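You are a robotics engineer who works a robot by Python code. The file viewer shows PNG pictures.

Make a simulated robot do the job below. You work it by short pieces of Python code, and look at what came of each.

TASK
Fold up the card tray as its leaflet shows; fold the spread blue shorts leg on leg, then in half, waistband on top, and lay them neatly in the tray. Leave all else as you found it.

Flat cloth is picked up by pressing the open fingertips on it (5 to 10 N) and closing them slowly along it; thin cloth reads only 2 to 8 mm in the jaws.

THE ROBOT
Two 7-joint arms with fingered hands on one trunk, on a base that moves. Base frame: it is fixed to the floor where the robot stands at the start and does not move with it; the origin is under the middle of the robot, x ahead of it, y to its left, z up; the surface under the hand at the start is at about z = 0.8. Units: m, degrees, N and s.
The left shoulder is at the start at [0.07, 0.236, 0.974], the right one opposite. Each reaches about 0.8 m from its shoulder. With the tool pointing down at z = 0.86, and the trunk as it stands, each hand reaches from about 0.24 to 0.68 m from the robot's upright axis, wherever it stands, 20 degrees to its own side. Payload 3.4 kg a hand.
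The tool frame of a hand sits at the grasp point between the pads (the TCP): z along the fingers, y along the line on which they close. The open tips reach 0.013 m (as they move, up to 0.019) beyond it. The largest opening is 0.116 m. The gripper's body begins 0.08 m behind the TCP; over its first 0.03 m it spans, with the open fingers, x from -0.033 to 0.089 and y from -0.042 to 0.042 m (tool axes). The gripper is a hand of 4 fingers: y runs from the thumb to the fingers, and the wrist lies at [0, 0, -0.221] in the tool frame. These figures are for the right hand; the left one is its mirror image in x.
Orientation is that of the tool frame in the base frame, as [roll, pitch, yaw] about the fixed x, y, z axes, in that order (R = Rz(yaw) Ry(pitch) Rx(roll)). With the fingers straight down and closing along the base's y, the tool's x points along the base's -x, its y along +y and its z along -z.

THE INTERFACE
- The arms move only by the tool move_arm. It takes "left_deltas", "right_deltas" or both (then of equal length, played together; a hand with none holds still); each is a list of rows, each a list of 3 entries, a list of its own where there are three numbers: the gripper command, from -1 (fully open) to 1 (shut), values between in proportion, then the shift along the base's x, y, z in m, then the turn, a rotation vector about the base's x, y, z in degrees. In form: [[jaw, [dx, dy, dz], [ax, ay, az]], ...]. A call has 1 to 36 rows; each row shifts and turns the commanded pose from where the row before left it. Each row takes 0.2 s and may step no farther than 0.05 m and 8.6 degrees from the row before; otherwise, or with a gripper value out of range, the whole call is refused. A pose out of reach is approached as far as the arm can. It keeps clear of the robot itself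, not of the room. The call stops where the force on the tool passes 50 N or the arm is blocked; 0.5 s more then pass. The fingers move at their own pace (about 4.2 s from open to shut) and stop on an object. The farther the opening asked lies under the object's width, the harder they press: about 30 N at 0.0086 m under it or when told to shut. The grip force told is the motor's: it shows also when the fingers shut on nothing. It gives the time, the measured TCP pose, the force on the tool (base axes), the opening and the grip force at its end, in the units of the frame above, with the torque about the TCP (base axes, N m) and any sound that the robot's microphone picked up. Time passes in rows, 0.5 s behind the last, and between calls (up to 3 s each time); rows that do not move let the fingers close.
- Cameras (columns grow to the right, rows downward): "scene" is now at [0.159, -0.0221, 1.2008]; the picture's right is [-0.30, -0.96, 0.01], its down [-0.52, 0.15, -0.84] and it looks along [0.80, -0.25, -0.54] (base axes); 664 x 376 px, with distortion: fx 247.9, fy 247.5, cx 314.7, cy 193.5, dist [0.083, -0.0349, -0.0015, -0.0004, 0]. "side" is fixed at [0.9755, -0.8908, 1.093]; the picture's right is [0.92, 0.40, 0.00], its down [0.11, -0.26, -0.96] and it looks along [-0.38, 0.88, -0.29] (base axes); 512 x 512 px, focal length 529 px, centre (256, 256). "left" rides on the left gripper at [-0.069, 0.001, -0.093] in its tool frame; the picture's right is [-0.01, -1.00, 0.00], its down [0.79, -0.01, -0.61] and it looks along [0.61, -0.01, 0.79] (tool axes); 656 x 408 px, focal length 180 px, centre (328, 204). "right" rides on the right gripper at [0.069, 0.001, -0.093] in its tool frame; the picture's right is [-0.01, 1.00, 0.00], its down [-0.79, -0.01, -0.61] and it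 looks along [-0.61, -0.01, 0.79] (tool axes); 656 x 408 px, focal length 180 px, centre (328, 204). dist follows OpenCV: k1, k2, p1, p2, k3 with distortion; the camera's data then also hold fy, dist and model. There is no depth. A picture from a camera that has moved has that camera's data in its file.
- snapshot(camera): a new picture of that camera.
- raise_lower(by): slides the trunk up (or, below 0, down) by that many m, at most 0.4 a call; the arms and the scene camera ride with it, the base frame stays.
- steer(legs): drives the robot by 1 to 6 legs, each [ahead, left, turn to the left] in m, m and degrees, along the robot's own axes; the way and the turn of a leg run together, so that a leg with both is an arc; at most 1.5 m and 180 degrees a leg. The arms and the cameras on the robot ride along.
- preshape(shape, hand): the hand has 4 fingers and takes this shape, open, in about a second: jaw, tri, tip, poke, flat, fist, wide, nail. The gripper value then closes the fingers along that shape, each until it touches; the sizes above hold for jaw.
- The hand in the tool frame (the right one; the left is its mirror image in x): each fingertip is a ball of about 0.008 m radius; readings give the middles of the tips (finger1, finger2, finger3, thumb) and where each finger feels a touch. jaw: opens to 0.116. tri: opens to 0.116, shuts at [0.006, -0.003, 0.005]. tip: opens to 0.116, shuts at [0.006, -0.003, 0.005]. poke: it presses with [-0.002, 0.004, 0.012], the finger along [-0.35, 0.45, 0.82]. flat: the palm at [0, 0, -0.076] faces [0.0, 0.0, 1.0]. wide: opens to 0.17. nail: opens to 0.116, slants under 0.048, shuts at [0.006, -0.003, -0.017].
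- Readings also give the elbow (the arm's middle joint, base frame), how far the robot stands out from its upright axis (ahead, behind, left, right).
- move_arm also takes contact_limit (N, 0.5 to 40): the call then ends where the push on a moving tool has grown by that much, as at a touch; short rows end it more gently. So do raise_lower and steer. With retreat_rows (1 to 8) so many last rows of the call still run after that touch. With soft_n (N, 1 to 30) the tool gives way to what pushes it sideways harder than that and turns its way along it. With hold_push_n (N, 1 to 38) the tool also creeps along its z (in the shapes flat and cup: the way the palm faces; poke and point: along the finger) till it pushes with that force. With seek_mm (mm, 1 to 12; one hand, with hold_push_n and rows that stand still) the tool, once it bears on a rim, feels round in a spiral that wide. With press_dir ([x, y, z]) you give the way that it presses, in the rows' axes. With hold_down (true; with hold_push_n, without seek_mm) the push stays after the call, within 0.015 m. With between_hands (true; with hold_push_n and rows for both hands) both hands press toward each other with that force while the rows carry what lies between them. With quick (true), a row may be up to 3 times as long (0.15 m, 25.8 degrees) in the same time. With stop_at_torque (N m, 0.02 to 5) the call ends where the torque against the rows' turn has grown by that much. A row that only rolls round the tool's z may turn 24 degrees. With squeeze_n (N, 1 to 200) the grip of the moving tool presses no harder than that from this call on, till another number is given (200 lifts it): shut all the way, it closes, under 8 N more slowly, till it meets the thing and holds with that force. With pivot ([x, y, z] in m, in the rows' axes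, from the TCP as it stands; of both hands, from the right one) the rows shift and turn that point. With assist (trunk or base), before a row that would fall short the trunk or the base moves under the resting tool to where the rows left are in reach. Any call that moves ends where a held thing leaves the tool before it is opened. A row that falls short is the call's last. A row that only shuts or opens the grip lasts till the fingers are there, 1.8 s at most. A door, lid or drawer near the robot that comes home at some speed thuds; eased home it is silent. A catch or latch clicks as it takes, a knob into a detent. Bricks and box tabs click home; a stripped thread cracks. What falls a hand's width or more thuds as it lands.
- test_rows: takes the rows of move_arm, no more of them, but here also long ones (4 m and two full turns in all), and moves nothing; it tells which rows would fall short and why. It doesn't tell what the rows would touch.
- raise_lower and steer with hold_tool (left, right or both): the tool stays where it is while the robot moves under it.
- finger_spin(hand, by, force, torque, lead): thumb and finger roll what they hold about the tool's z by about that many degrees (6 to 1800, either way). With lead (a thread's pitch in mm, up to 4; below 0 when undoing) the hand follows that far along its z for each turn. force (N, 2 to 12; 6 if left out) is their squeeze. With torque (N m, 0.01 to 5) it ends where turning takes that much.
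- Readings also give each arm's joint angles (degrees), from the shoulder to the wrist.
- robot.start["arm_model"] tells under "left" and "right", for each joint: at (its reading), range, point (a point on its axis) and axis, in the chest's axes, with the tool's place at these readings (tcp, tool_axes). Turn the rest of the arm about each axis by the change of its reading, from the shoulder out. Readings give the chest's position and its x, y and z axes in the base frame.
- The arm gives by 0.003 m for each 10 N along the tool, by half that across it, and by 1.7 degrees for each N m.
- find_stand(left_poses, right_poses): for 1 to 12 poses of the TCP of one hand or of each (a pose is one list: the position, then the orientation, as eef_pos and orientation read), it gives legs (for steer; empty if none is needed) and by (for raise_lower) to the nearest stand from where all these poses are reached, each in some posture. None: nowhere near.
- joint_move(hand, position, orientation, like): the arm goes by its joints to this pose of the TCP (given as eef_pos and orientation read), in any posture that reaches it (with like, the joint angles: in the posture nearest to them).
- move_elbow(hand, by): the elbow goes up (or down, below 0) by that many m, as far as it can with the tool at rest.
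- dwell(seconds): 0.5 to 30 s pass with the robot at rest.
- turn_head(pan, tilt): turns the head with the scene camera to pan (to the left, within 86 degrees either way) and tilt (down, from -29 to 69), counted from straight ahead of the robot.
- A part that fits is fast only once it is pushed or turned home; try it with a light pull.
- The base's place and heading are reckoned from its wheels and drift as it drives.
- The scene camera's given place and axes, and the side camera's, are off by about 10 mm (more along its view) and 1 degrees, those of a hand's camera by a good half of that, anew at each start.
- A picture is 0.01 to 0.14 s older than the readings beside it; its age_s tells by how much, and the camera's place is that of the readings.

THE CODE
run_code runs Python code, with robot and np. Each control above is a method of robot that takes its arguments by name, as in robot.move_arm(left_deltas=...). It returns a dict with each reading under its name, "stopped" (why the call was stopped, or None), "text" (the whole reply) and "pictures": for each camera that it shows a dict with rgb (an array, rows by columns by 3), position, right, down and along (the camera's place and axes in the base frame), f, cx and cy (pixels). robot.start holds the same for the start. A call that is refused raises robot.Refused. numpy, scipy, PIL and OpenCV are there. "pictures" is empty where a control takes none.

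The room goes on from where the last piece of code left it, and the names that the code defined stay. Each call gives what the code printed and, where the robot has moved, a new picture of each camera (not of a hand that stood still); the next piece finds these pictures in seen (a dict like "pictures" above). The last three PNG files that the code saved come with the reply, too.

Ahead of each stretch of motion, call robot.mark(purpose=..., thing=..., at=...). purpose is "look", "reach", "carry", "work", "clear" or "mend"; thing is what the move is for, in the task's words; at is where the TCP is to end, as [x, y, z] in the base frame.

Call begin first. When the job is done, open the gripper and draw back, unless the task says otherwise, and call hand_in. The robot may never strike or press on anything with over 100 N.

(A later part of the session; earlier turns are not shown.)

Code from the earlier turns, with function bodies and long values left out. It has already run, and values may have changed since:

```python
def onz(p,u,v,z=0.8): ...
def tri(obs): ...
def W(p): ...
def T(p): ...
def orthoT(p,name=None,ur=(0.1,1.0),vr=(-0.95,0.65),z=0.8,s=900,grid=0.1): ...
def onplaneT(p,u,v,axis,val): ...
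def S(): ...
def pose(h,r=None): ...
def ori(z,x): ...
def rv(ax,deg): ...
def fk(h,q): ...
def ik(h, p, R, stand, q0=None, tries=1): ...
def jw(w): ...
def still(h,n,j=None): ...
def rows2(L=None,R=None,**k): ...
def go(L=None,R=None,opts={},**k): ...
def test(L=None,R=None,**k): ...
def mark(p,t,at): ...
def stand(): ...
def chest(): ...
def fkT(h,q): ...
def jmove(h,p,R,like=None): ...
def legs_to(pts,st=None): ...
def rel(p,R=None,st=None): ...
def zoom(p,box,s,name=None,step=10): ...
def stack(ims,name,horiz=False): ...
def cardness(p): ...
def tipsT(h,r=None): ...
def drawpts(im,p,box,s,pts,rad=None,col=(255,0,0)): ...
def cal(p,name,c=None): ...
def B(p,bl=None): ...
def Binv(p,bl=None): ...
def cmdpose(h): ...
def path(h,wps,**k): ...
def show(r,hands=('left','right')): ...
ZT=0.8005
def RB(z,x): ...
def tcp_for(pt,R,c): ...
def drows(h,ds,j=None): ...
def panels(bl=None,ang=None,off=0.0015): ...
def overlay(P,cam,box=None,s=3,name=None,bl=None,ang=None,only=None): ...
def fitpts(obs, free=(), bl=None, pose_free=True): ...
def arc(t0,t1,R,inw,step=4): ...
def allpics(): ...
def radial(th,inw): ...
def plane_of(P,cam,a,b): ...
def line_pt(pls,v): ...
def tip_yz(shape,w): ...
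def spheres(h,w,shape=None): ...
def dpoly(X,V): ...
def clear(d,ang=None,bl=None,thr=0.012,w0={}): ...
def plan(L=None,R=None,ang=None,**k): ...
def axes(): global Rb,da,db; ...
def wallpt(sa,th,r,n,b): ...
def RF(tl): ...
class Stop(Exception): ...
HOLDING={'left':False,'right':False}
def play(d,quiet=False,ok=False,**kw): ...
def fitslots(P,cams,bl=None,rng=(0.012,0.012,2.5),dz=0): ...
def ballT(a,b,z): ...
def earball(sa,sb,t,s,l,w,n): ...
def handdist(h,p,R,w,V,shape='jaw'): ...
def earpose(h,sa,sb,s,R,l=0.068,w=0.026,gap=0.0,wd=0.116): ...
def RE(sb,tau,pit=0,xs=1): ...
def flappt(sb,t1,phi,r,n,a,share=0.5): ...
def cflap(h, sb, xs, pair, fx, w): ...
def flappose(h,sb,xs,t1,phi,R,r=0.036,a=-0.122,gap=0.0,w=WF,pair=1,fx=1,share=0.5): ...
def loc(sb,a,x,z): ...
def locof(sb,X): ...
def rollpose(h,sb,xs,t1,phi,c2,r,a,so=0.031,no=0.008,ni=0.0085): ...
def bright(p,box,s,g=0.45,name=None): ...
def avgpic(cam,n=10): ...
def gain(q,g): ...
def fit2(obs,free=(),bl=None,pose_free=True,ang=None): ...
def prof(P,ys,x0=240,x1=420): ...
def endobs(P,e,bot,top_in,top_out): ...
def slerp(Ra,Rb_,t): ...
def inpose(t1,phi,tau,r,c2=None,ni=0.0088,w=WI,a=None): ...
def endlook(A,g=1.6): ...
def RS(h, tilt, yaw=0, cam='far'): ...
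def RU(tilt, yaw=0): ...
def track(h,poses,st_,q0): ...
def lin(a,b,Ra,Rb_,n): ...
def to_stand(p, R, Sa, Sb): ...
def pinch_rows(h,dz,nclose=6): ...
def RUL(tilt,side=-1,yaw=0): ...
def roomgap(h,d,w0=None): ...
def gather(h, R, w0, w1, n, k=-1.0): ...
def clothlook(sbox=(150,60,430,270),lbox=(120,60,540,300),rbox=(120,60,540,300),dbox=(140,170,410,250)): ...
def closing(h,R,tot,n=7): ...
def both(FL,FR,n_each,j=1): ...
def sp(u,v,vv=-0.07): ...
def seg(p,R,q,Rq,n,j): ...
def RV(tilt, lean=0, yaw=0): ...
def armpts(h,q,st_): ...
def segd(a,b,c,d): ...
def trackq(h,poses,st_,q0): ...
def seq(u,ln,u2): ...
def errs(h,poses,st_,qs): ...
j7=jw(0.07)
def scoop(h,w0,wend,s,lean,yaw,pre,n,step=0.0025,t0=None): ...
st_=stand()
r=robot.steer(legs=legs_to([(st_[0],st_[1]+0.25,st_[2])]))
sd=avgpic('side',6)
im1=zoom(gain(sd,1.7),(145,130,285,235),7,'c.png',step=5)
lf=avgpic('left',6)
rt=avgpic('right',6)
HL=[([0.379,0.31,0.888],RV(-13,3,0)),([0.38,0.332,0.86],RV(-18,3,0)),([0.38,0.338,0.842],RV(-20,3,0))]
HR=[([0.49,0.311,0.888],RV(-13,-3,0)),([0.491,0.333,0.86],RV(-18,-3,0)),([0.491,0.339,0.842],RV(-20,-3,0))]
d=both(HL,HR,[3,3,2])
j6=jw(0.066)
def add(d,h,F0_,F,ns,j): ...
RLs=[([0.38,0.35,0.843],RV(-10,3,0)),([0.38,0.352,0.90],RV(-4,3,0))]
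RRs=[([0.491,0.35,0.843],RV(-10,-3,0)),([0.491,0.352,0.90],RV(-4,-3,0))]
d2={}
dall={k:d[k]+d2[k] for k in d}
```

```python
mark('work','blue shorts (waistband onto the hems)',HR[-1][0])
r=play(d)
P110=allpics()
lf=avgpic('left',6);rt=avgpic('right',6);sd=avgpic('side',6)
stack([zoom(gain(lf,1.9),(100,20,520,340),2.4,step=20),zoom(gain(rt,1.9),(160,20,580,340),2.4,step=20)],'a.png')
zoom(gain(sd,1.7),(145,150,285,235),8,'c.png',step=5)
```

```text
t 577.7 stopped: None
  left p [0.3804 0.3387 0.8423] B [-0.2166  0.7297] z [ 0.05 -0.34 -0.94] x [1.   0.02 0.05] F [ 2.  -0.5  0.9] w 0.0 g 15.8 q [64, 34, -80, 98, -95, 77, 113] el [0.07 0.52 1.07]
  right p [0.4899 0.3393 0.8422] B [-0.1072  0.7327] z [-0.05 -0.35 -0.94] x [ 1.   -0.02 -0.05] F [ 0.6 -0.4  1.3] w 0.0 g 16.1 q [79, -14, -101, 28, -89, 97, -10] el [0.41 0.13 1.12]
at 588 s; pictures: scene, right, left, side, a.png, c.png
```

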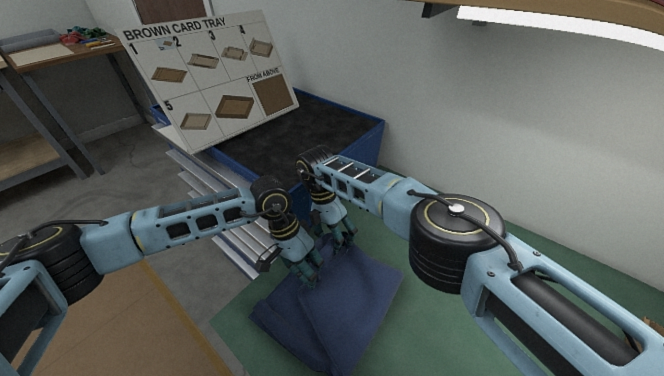

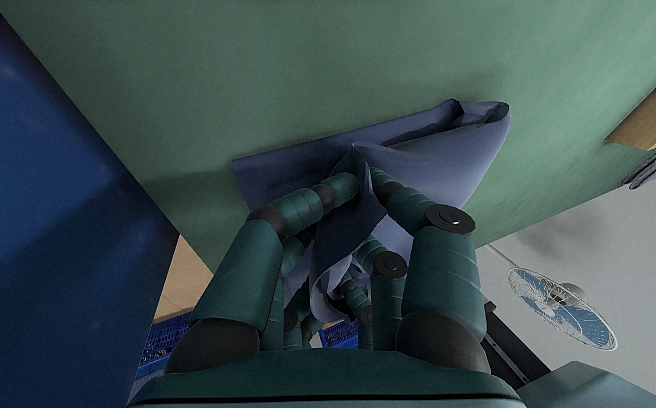

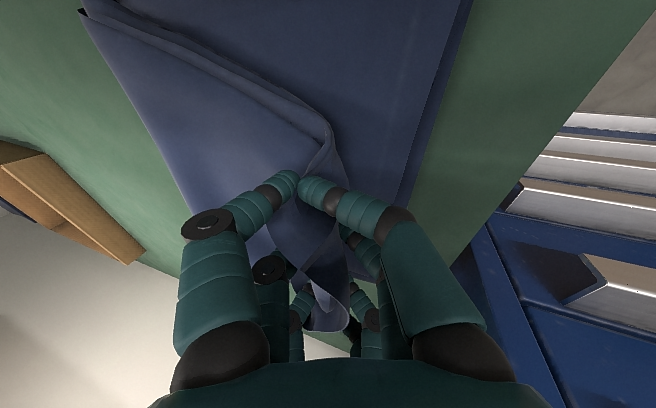

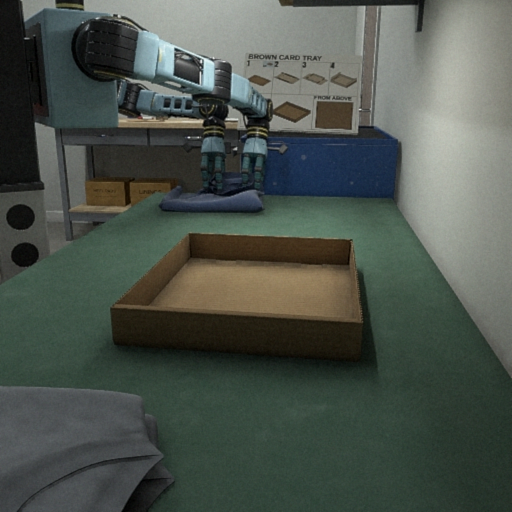

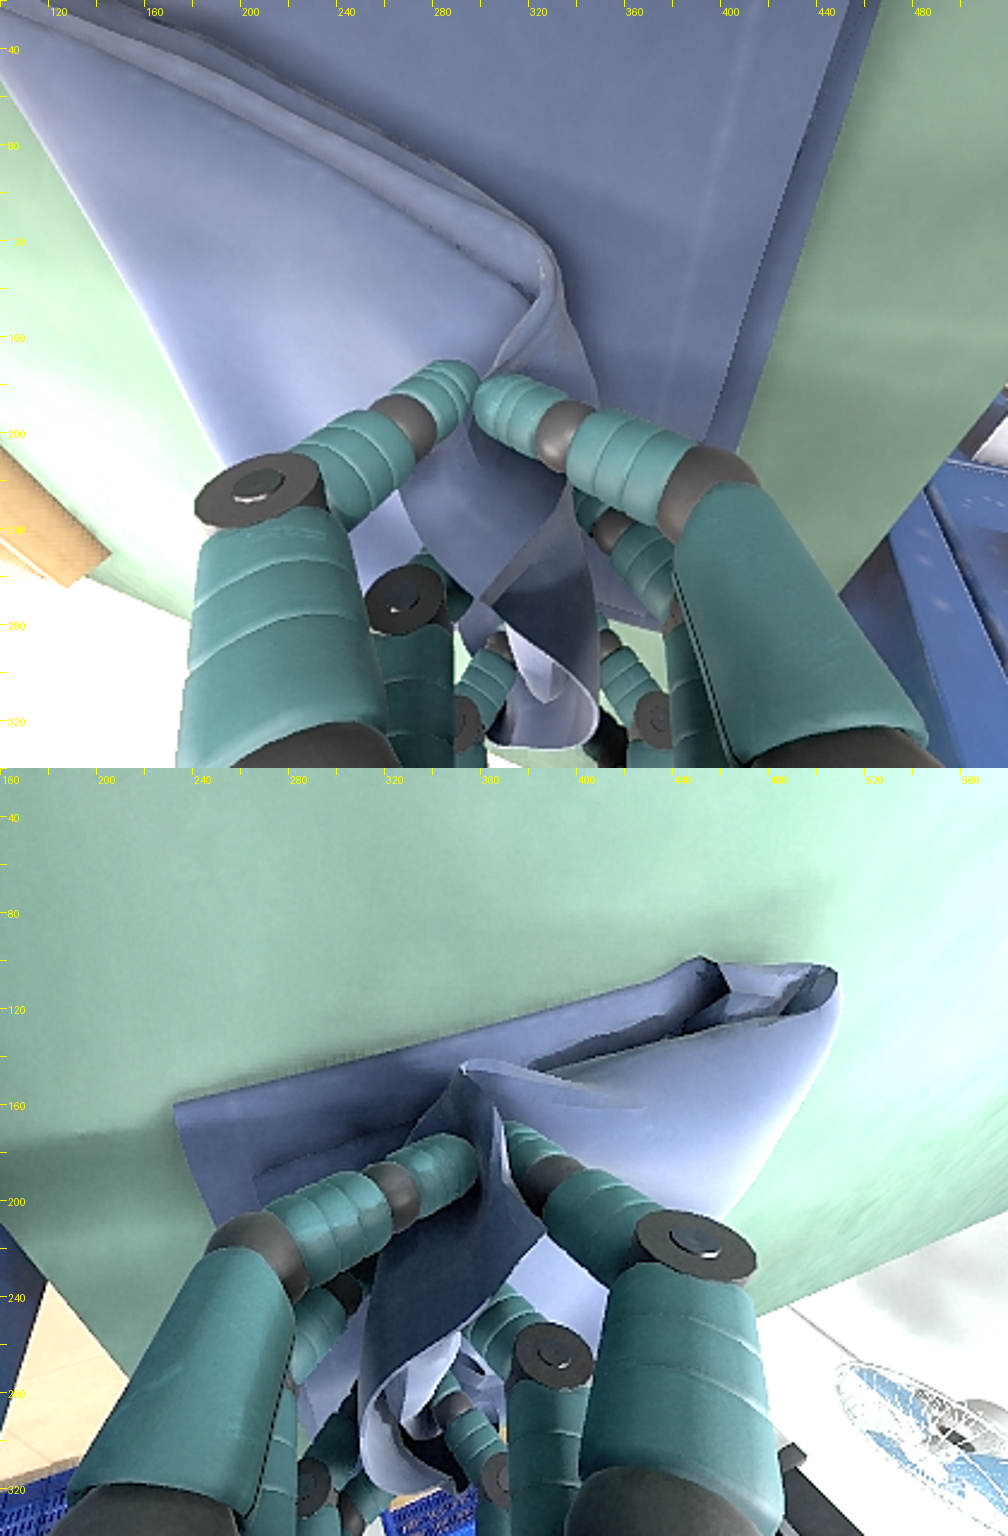

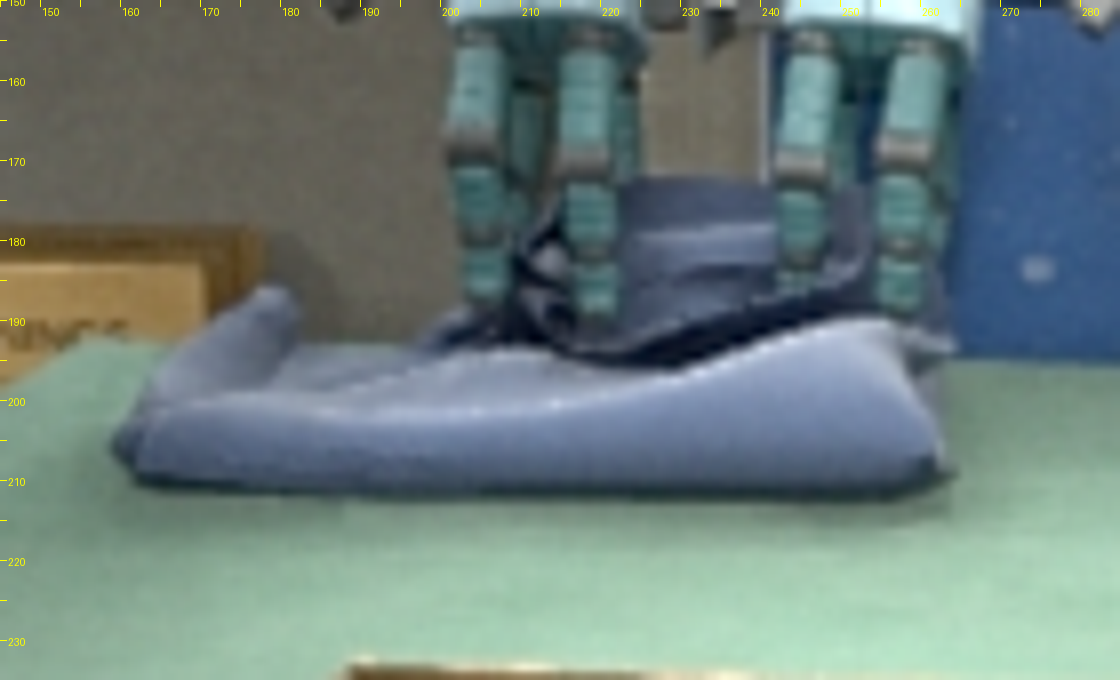

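```python
j36=jw(0.036)
d2={}
add(d2,'left',cmdpose('left'),[([0.38,0.346,0.841],RV(-13,3,0)),([0.38,0.369,0.838],RV(7,3,0)),([0.379,0.372,0.865],RV(9,3,0)),([0.376,0.35,0.915],RV(8,3,0))],[3,6,3,3],j36)
add(d2,'right',cmdpose('right'),[([0.49,0.346,0.841],RV(-13,-3,0)),([0.49,0.369,0.838],RV(7,-3,0)),([0.49,0.372,0.865],RV(9,-3,0)),([0.49,0.35,0.915],RV(8,-3,0))],[3,6,3,3],j36)
print(robot.test_rows(**d2)['text'].split('\n')[0],roomgap('left',d2),roomgap('right',d2));clear(d2,thr=0.02)
assert roomgap('right',d2)[1]>=0.008
HOLDING['left']=HOLDING['right']=False
mark('clear','blue shorts (waistband)',[0.49,0.35,0.915])
r=play(d2)
P111=allpics()
lf=avgpic('left',6);rt=avgpic('right',6);sd=avgpic('side',6)
stack([zoom(gain(lf,1.9),(60,0,520,300),2.4,step=20),zoom(gain(rt,1.9),(160,0,620,300),2.4,step=20)],'a.png')
zoom(gain(sd,1.7),(145,150,285,235),8,'c.png',step=5)
```

```text
every row is in reach [0.459 0.013 0.021] [0.299 0.013 0.021]
  near ('hands', '') min 15.6 mm at row 1 of 15, end 20.1
t 591.5 stopped: None
  left p [0.3766 0.3499 0.9151] B [-0.2206  0.7408] z [ 0.06  0.13 -0.99] x [ 1.   -0.01  0.06] F [-0.2 -0.1  0.1] w 0.036 g 0.0 q [77, 28, -84, 110, -109, 96, 133] el [0.11 0.51 1.12]
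  right p [0.4907 0.3501 0.9148] B [-0.1066  0.7436] z [-0.05  0.15 -0.99] x [ 1.    0.01 -0.05] F [0.1 0.8 0.3] w 0.036 g 0.1 q [87, 20, -93, 82, -92, 77, 10] el [0.51 0.01 1.16]
at 592 s; pictures: scene, right, left, side, a.png, c.png
```

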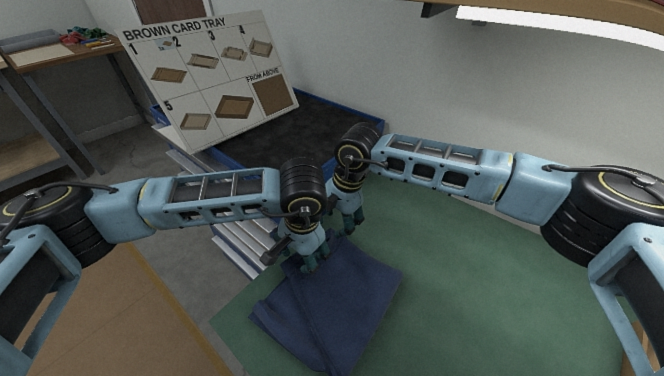

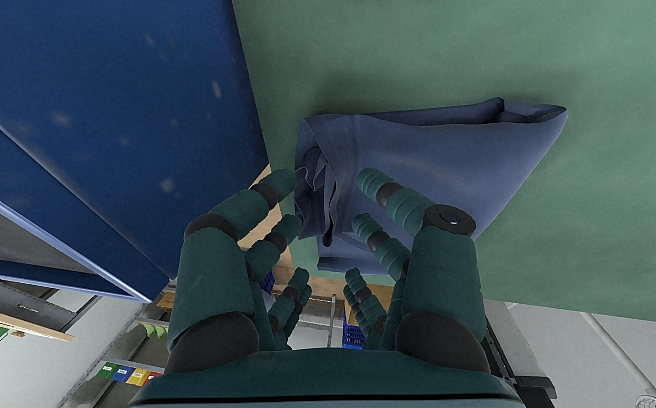

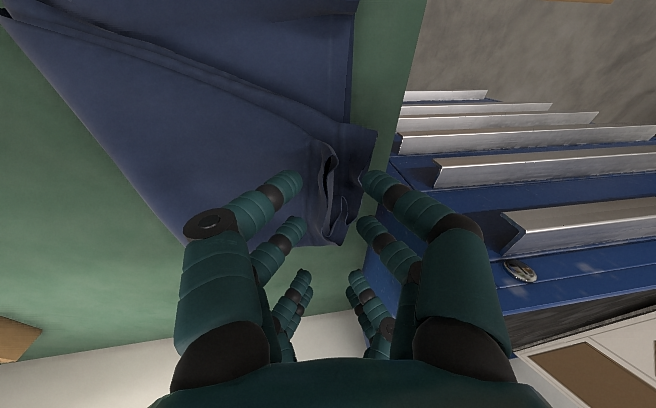

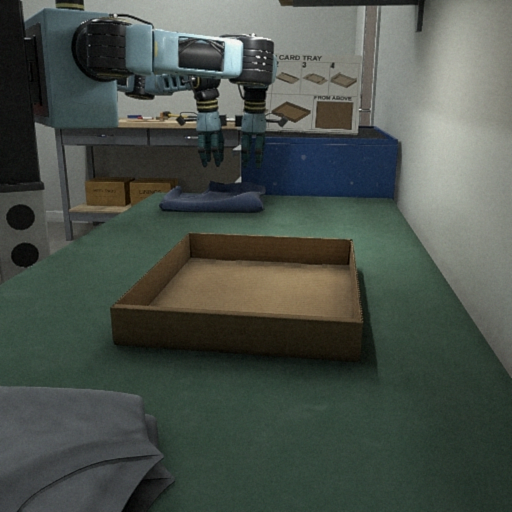

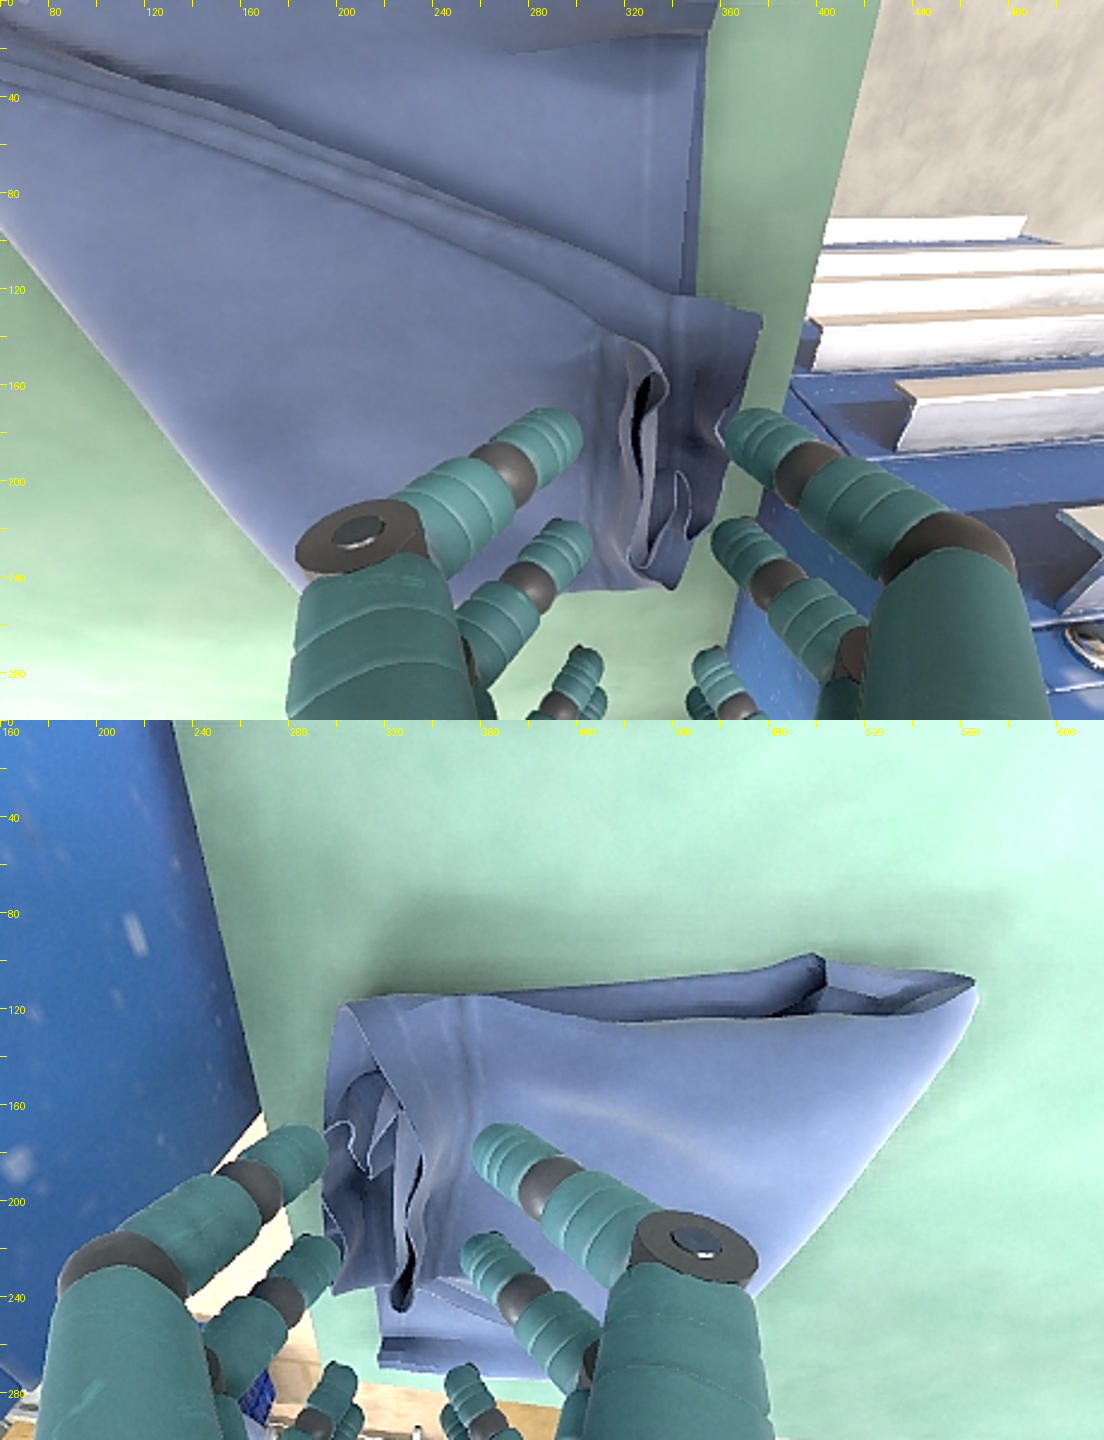

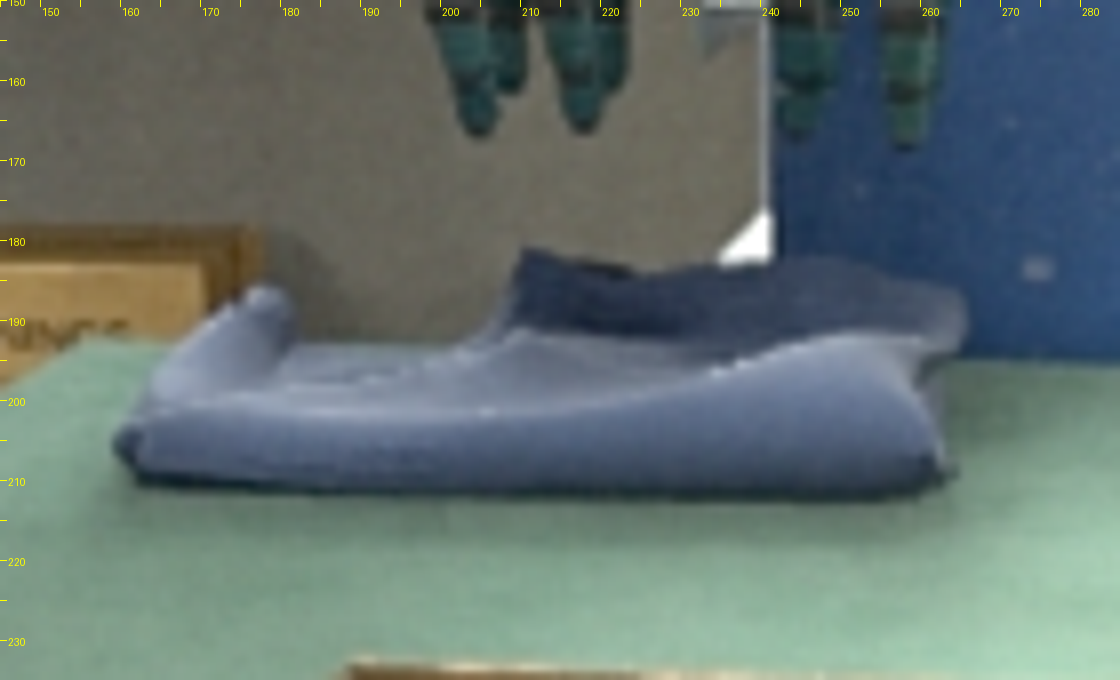

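```python
stack([zoom(gain(lf,2.3),(290,110,400,260),5.5,step=10),zoom(gain(rt,2.1),(280,105,390,255),5.5,step=10)],'a.png',True)
for nm,obs in [('stand corner',[(lf,331,155),(rt,327,246),(sd,210,181.5)]),('fold end',[(lf,340,245),(rt,303,117)]),('far corner',[(lf,377,131),(rt,298,239)]),('nose far',[(rt,566,108),(sd,263,209)]),('crotch',[(rt,499,97),(sd,262.5,203)])]:
    X,e=tri(obs);print(nm,np.round(T(X),4),e)
sc=avgpic('scene',8)
stack([orthoT(gain(lf,2.0),None,(0.2,0.6),(0.1,0.45),z=0.812,s=1300,grid=0.05),orthoT(gain(rt,1.7),None,(0.2,0.6),(0.1,0.45),z=0.812,s=1300,grid=0.05),orthoT(gain(sc,2.2),None,(0.2,0.6),(0.1,0.45),z=0.812,s=1300,grid=0.05)],'b.png',True)
```

```text
stand corner [0.366  0.3589 0.8532] [array([-0.4, -3. ]), array([0.2, 0.9]), array([ 1.1, -0.1])]
fold end [0.5259 0.3803 0.8339] [array([1.2, 0.1]), array([ 2. , -0.1])]
far corner [0.3555 0.4053 0.837 ] [array([0.4, 0. ]), array([ 0.3, -0.1])]
nose far [0.5355 0.1695 0.8173] [array([ 0.5, -1.1]), array([-0.3, -0.1])]
crotch [0.5355 0.2229 0.8204] [array([-3.2,  9. ]), array([2.4, 0.5])]
at 592 s; pictures: a.png, b.png
```

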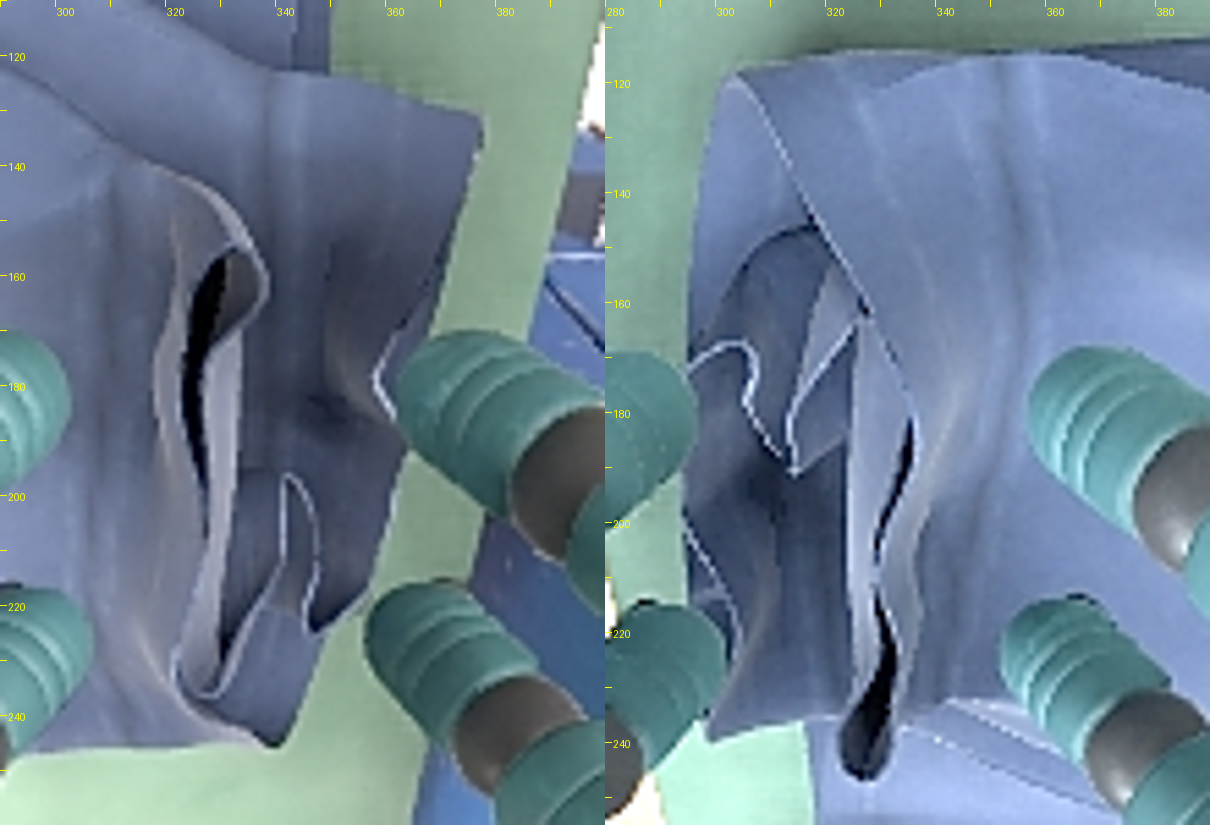

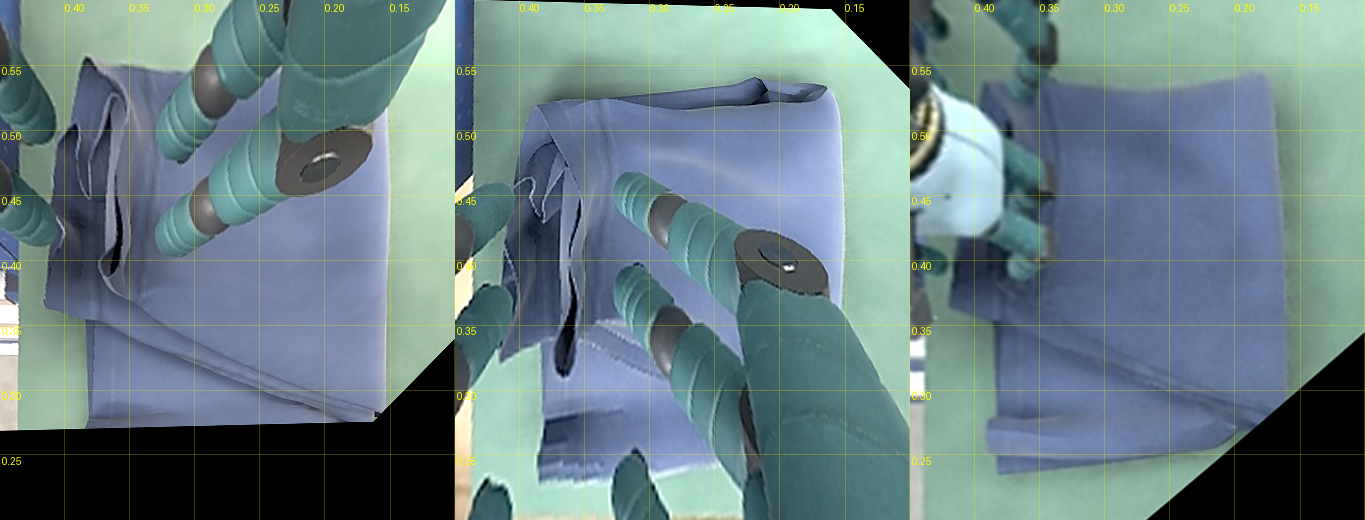

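```python
j12=jw(0.014)
d2={}
for h,u,ln in(('left',0.384,3),('right',0.494,-3)):
    add(d2,h,cmdpose(h),[([u,0.328,0.885],RV(15,ln,0)),([u,0.326,0.843],RV(18,ln,0)),([u,0.36,0.838],RV(18,ln,0)),([u,0.386,0.832],RV(18,ln,0)),([u,0.386,0.832],RV(18,ln,0)),([u,0.388,0.86],RV(16,ln,0)),([u,0.36,0.90],RV(14,ln,0))],[2,3,4,4,2,2,2],j12)
print(robot.test_rows(**d2)['text'].split('\n')[0],roomgap('left',d2),roomgap('right',d2));clear(d2,thr=0.02)
assert roomgap('right',d2)[1]>=0.008
mark('work','blue shorts (smooth the waistband)',[0.494,0.36,0.90])
r=play(d2)
P112=allpics()
lf=avgpic('left',6);rt=avgpic('right',6);sd=avgpic('side',6)
stack([zoom(gain(lf,2.1),(160,40,480,280),3,step=20),zoom(gain(rt,2.0),(220,40,540,280),3,step=20)],'a.png')
zoom(gain(sd,1.7),(145,150,285,235),8,'c.png',step=5)
```

```text
every row is in reach [0.455 0.008 0.014] [0.295 0.008 0.014]
  near ('left', 'table') min 14.4 mm at row 13 of 19, end 83.3
  near ('right', 'table') min 14.4 mm at row 13 of 19, end 83.3
  near ('hands', '') min 16.1 mm at row 2 of 19, end 16.1
t 596.6 stopped: None
  left p [0.3839 0.3599 0.8998] B [-0.2136  0.751 ] z [ 0.05  0.25 -0.97] x [ 1.   -0.01  0.05] F [-0.5 -0.4  0.5] w 0.0143 g 0.0 q [79, 24, -90, 107, -114, 97, 135] el [0.13 0.5  1.13]
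  right p [0.4937 0.3599 0.9001] B [-0.1038  0.7534] z [-0.06  0.24 -0.97] x [ 1.    0.01 -0.05] F [-0.1  0.3  0.3] w 0.0136 g 0.0 q [84, 22, -92, 84, -95, 71, 9] el [0.51 0.   1.15]
at 597 s; pictures: scene, right, left, side, a.png, c.png
```

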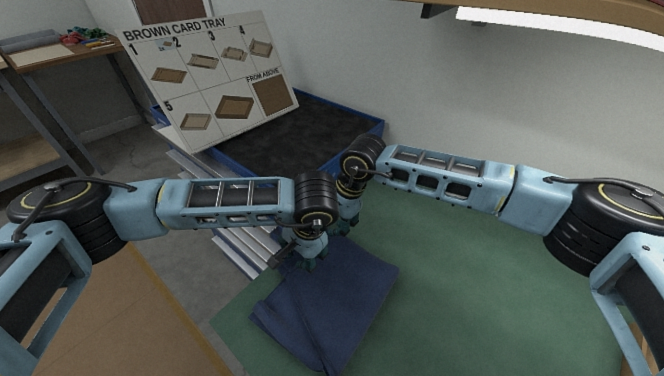

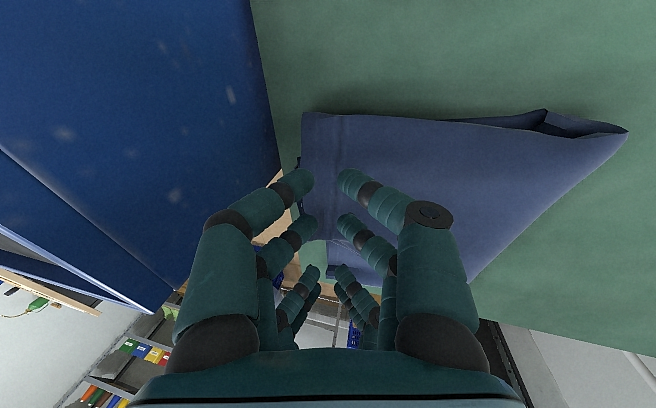

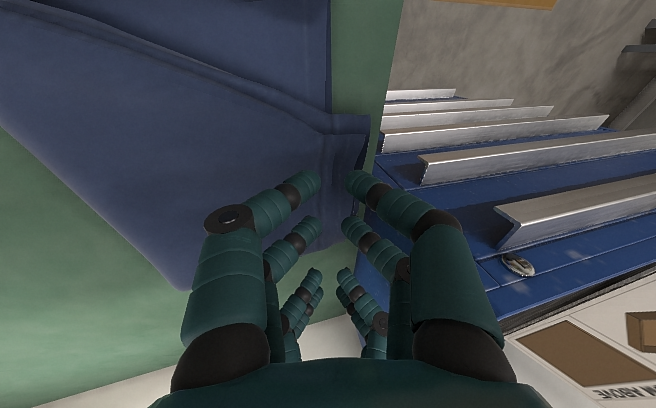

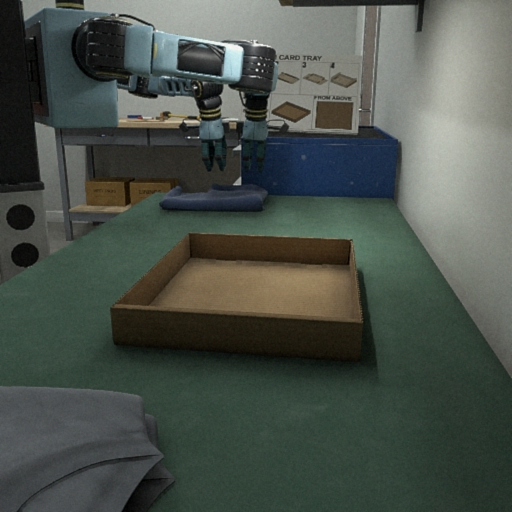

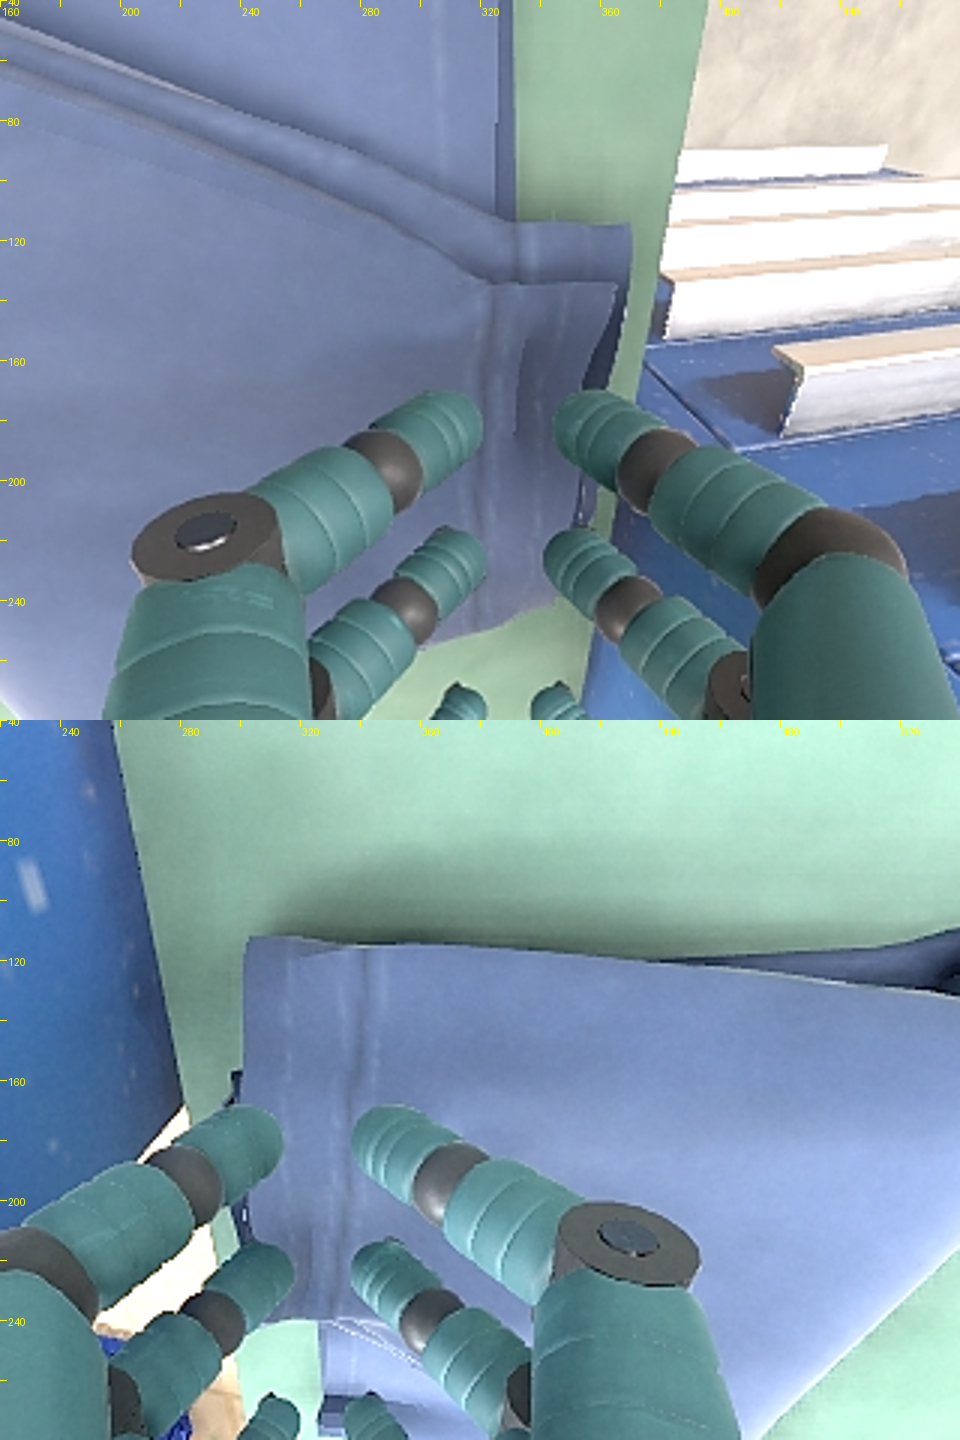

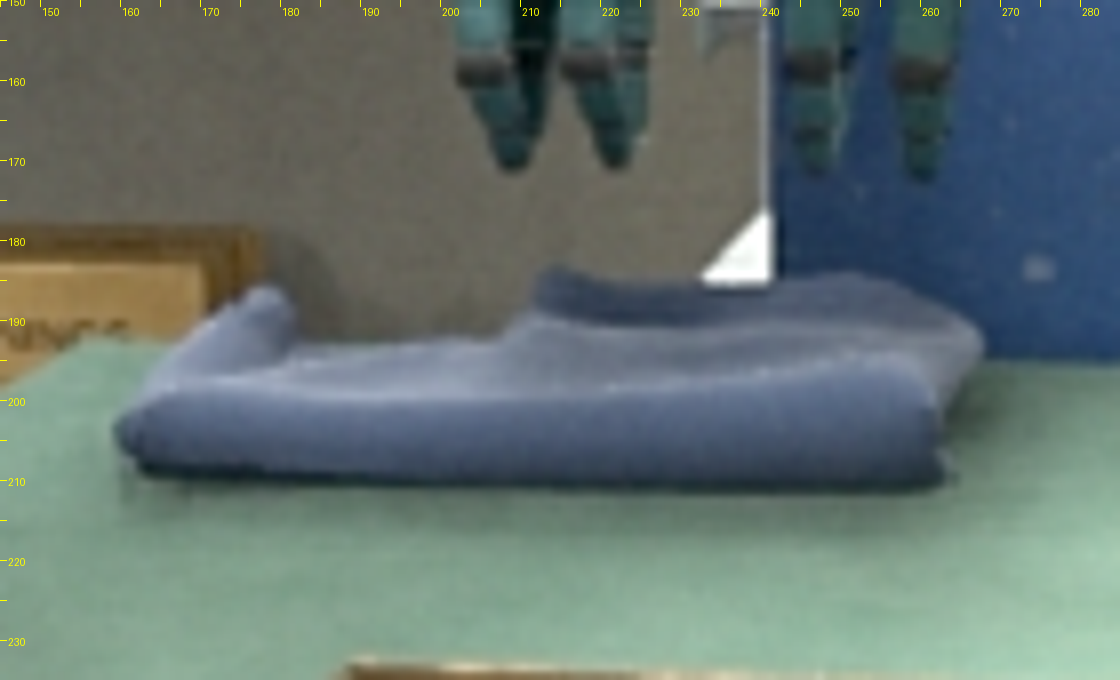

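```python
pLn=np.array([0.34,0.19,0.885]);pRn=np.array([0.482,0.19,0.885])
d=rows2(L=[([0.365,0.29,0.915],None,j7),(pLn,RV(4,0,0),j7)],R=[([0.488,0.29,0.915],None,j7),(pRn,RV(4,0,0),j7)],vmax=0.025,wmax=5,blend=1,n=12)
print(robot.test_rows(**d)['text'].split('\n')[0],roomgap('right',d));clear(d,thr=0.02)
mark('reach','blue shorts (the fold of the packet)',pRn)
r=play(d)
P113=allpics()
lf=avgpic('left',6);rt=avgpic('right',6);sd=avgpic('side',6)
stack([zoom(gain(lf,2.1),(230,20,560,280),3,step=20),zoom(gain(rt,1.9),(110,20,440,280),3,step=20)],'a.png')
stack([orthoT(gain(lf,2.0),None,(0.2,0.6),(0.1,0.45),z=0.812,s=1700,grid=0.025),orthoT(gain(rt,1.7),None,(0.2,0.6),(0.1,0.45),z=0.812,s=1700,grid=0.025)],'b.png',True)
```

```text
every row is in reach [0.296 0.042 0.07 ]
  near ('hands', '') min 16.7 mm at row 1 of 12, end 38.0
t 600.2 stopped: None
  left p [0.3397 0.1898 0.8847] B [-0.254   0.5799] z [-0.    0.07 -1.  ] x [ 1.  0. -0.] F [0.4 0.5 0.4] w 0.0694 g 0.0 q [71, 7, -89, 112, -110, 99, 156] el [0.18 0.44 1.09]
  right p [0.4811 0.1904 0.8851] B [-0.1127  0.5836] z [ 0.    0.07 -1.  ] x [1. 0. 0.] F [0.8 0.5 0.5] w 0.0694 g 0.0 q [86, 48, -98, 118, -100, 78, 19] el [ 0.53 -0.12  1.16]
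at 600 s; pictures: scene, right, left, side, a.png, b.png
```

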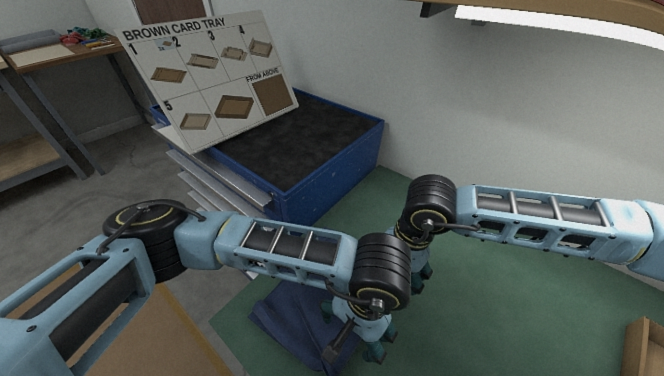

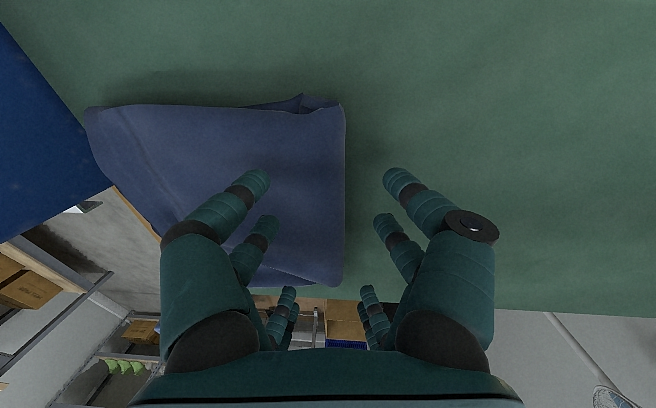

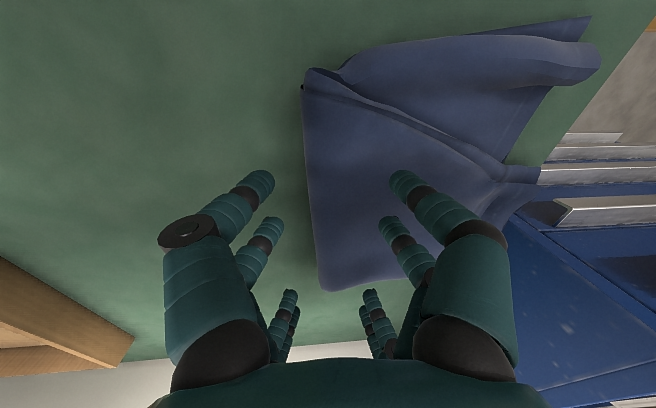

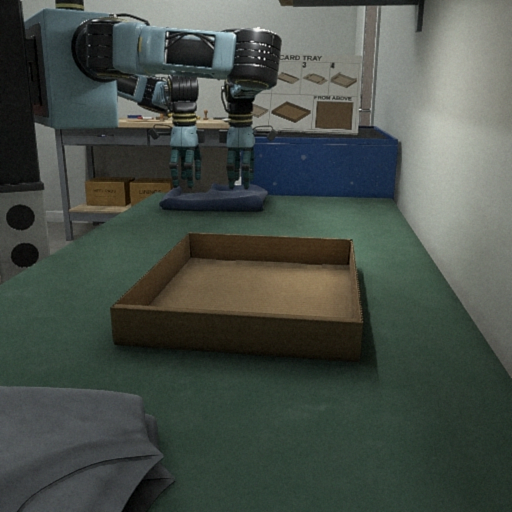

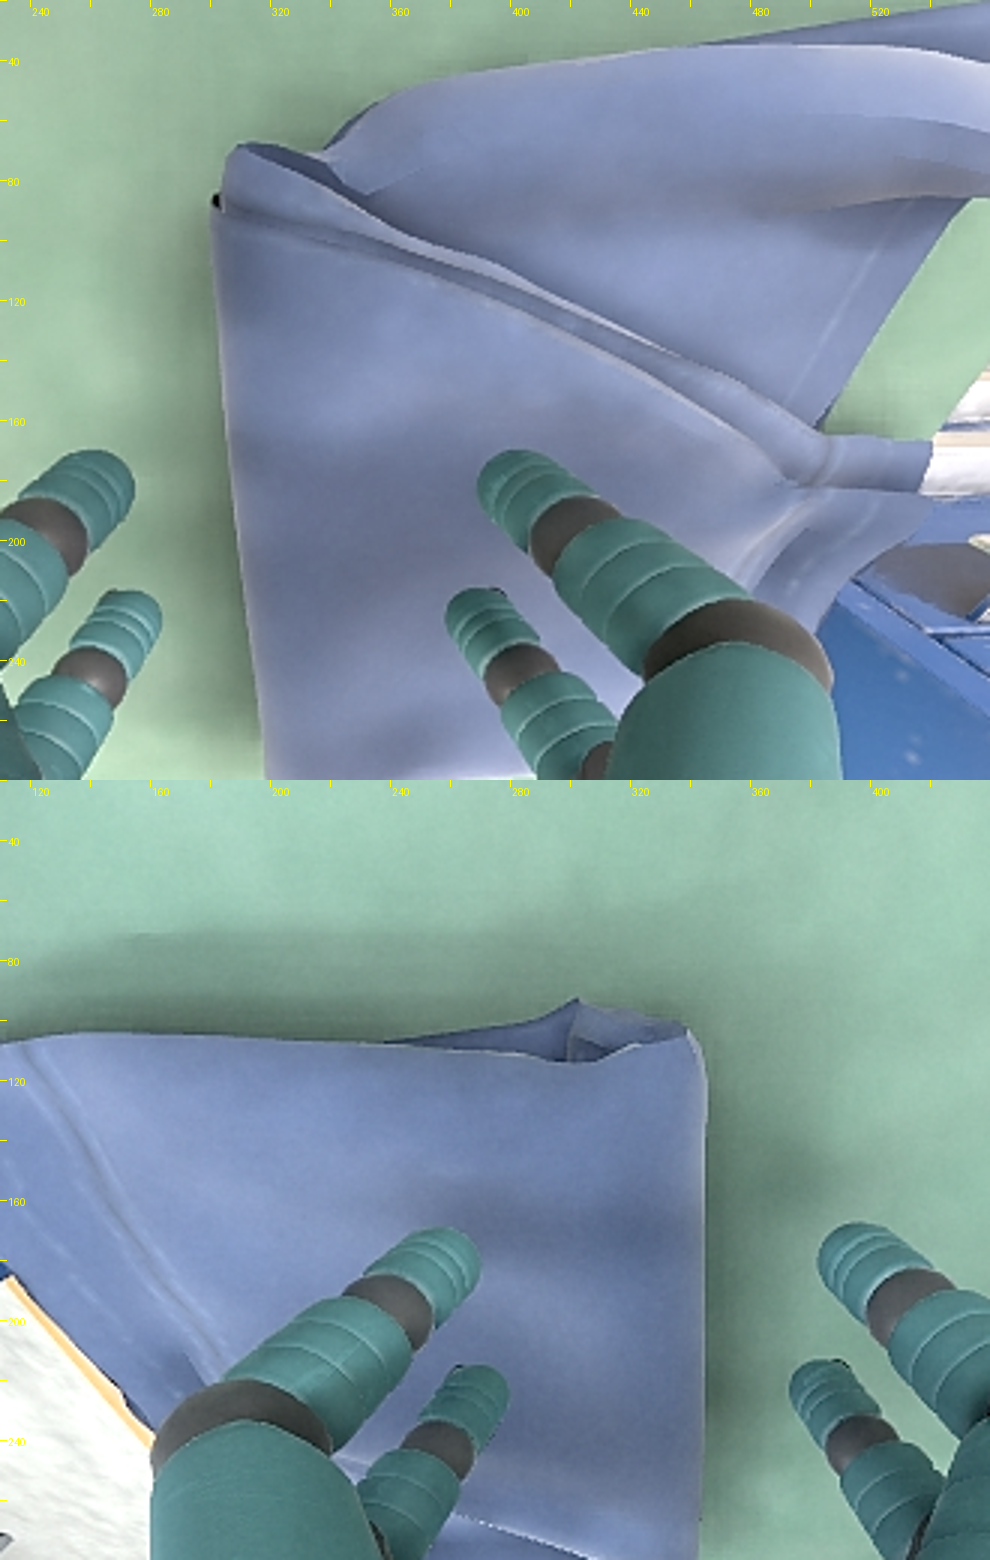

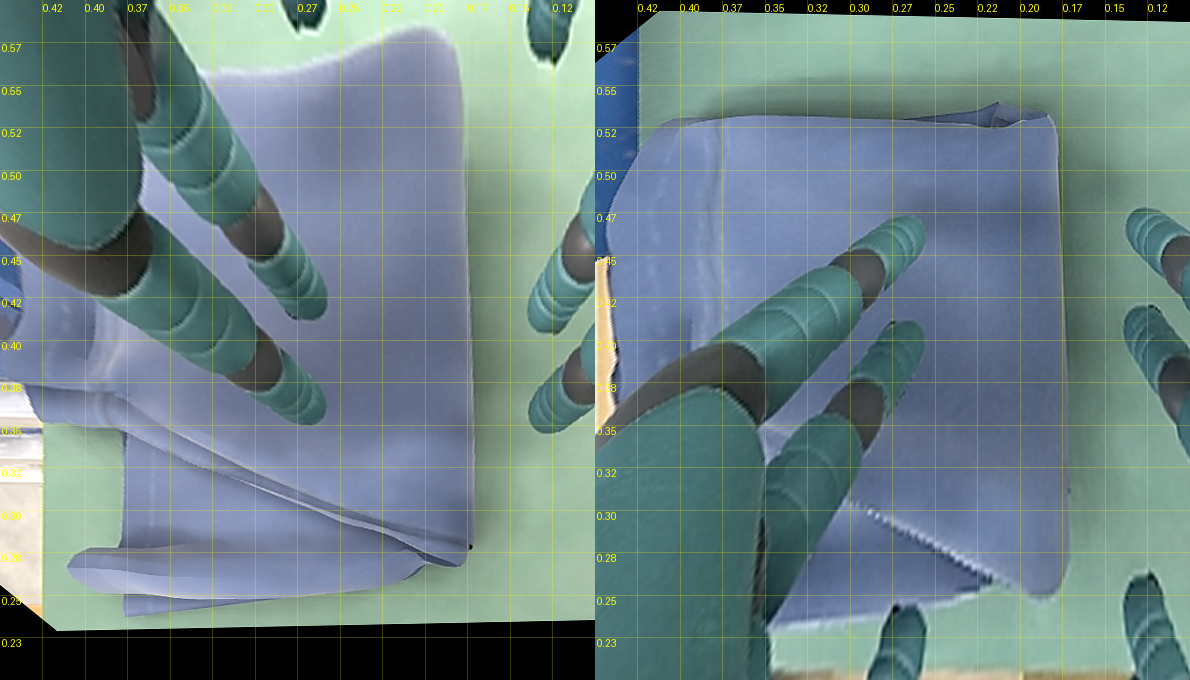

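```python
j52=jw(0.052)
GLp=np.array([0.336,0.194,0.83]);GRp=np.array([0.482,0.198,0.83])
d=rows2(L=[(GLp,RV(5.5,0,1.5),j52)],R=[(GRp,RV(5.5,0,1.5),j52)],vmax=0.018,wmax=5)
mark('reach','blue shorts (the fold of the packet)',GRp-[0,0,0.012])
r=play(d,quiet=True)
F0={h:(T(S()[h+'_wrist_force']),T(S()[h+'_wrist_torque'])) for h in('left','right')}
r=play({'left_deltas':still('left',8),'right_deltas':still('right',8)},hold_push_n=4,press_dir=[0,0,-1],ok=True)
for h in('left','right'):
    print(h,'dF',np.round(T(r[h+'_wrist_force'])-F0[h][0],2),'dM',np.round(T(r[h+'_wrist_torque'])-F0[h][1],3));print(np.round(tipsT(h),4))
rt=avgpic('right',4);lf=avgpic('left',4)
stack([zoom(gain(lf,2.0),(200,60,470,280),2.6,step=20),zoom(gain(rt,1.8),(190,60,460,280),2.6,step=20)],'a.png',True)
```

```text
t 603.7 stopped: None
  left p [0.3361 0.1943 0.8229] B [-0.2577  0.5844] z [ 0.    0.09 -1.  ] x [1.   0.02 0.01] F [ 0.1 -0.2  1.2] w 0.051 g 0.0 q [67, 8, -96, 108, -118, 93, 156] el [0.17 0.44 1.06]
  right p [0.4823 0.198  0.8266] B [-0.1117  0.5914] z [-0.    0.09 -1.  ] x [ 1.    0.02 -0.  ] F [0.1 0.8 1.6] w 0.0513 g 0.1 q [80, 45, -101, 113, -107, 71, 17] el [ 0.53 -0.11  1.13]
   left_mean force : [0.02, -0.03, 0.66]
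   right_mean force : [-0.08, 0.35, 1.27]
left dF [-0.27 -0.54  0.8 ] dM [ 0.087 -0.058  0.01 ]
[[0.3183 0.1607 0.8141]
 [0.3556 0.1619 0.8161]
 [0.3543 0.2289 0.822 ]
 [0.3166 0.2293 0.8205]]
right dF [-0.74  0.65  0.7 ] dM [-0.031 -0.137  0.   ]
[[0.5019 0.1657 0.819 ]
 [0.4635 0.165  0.82  ]
 [0.4625 0.2318 0.8261]
 [0.4993 0.2327 0.8248]]
at 604 s; pictures: scene, right, left, side, a.png
```

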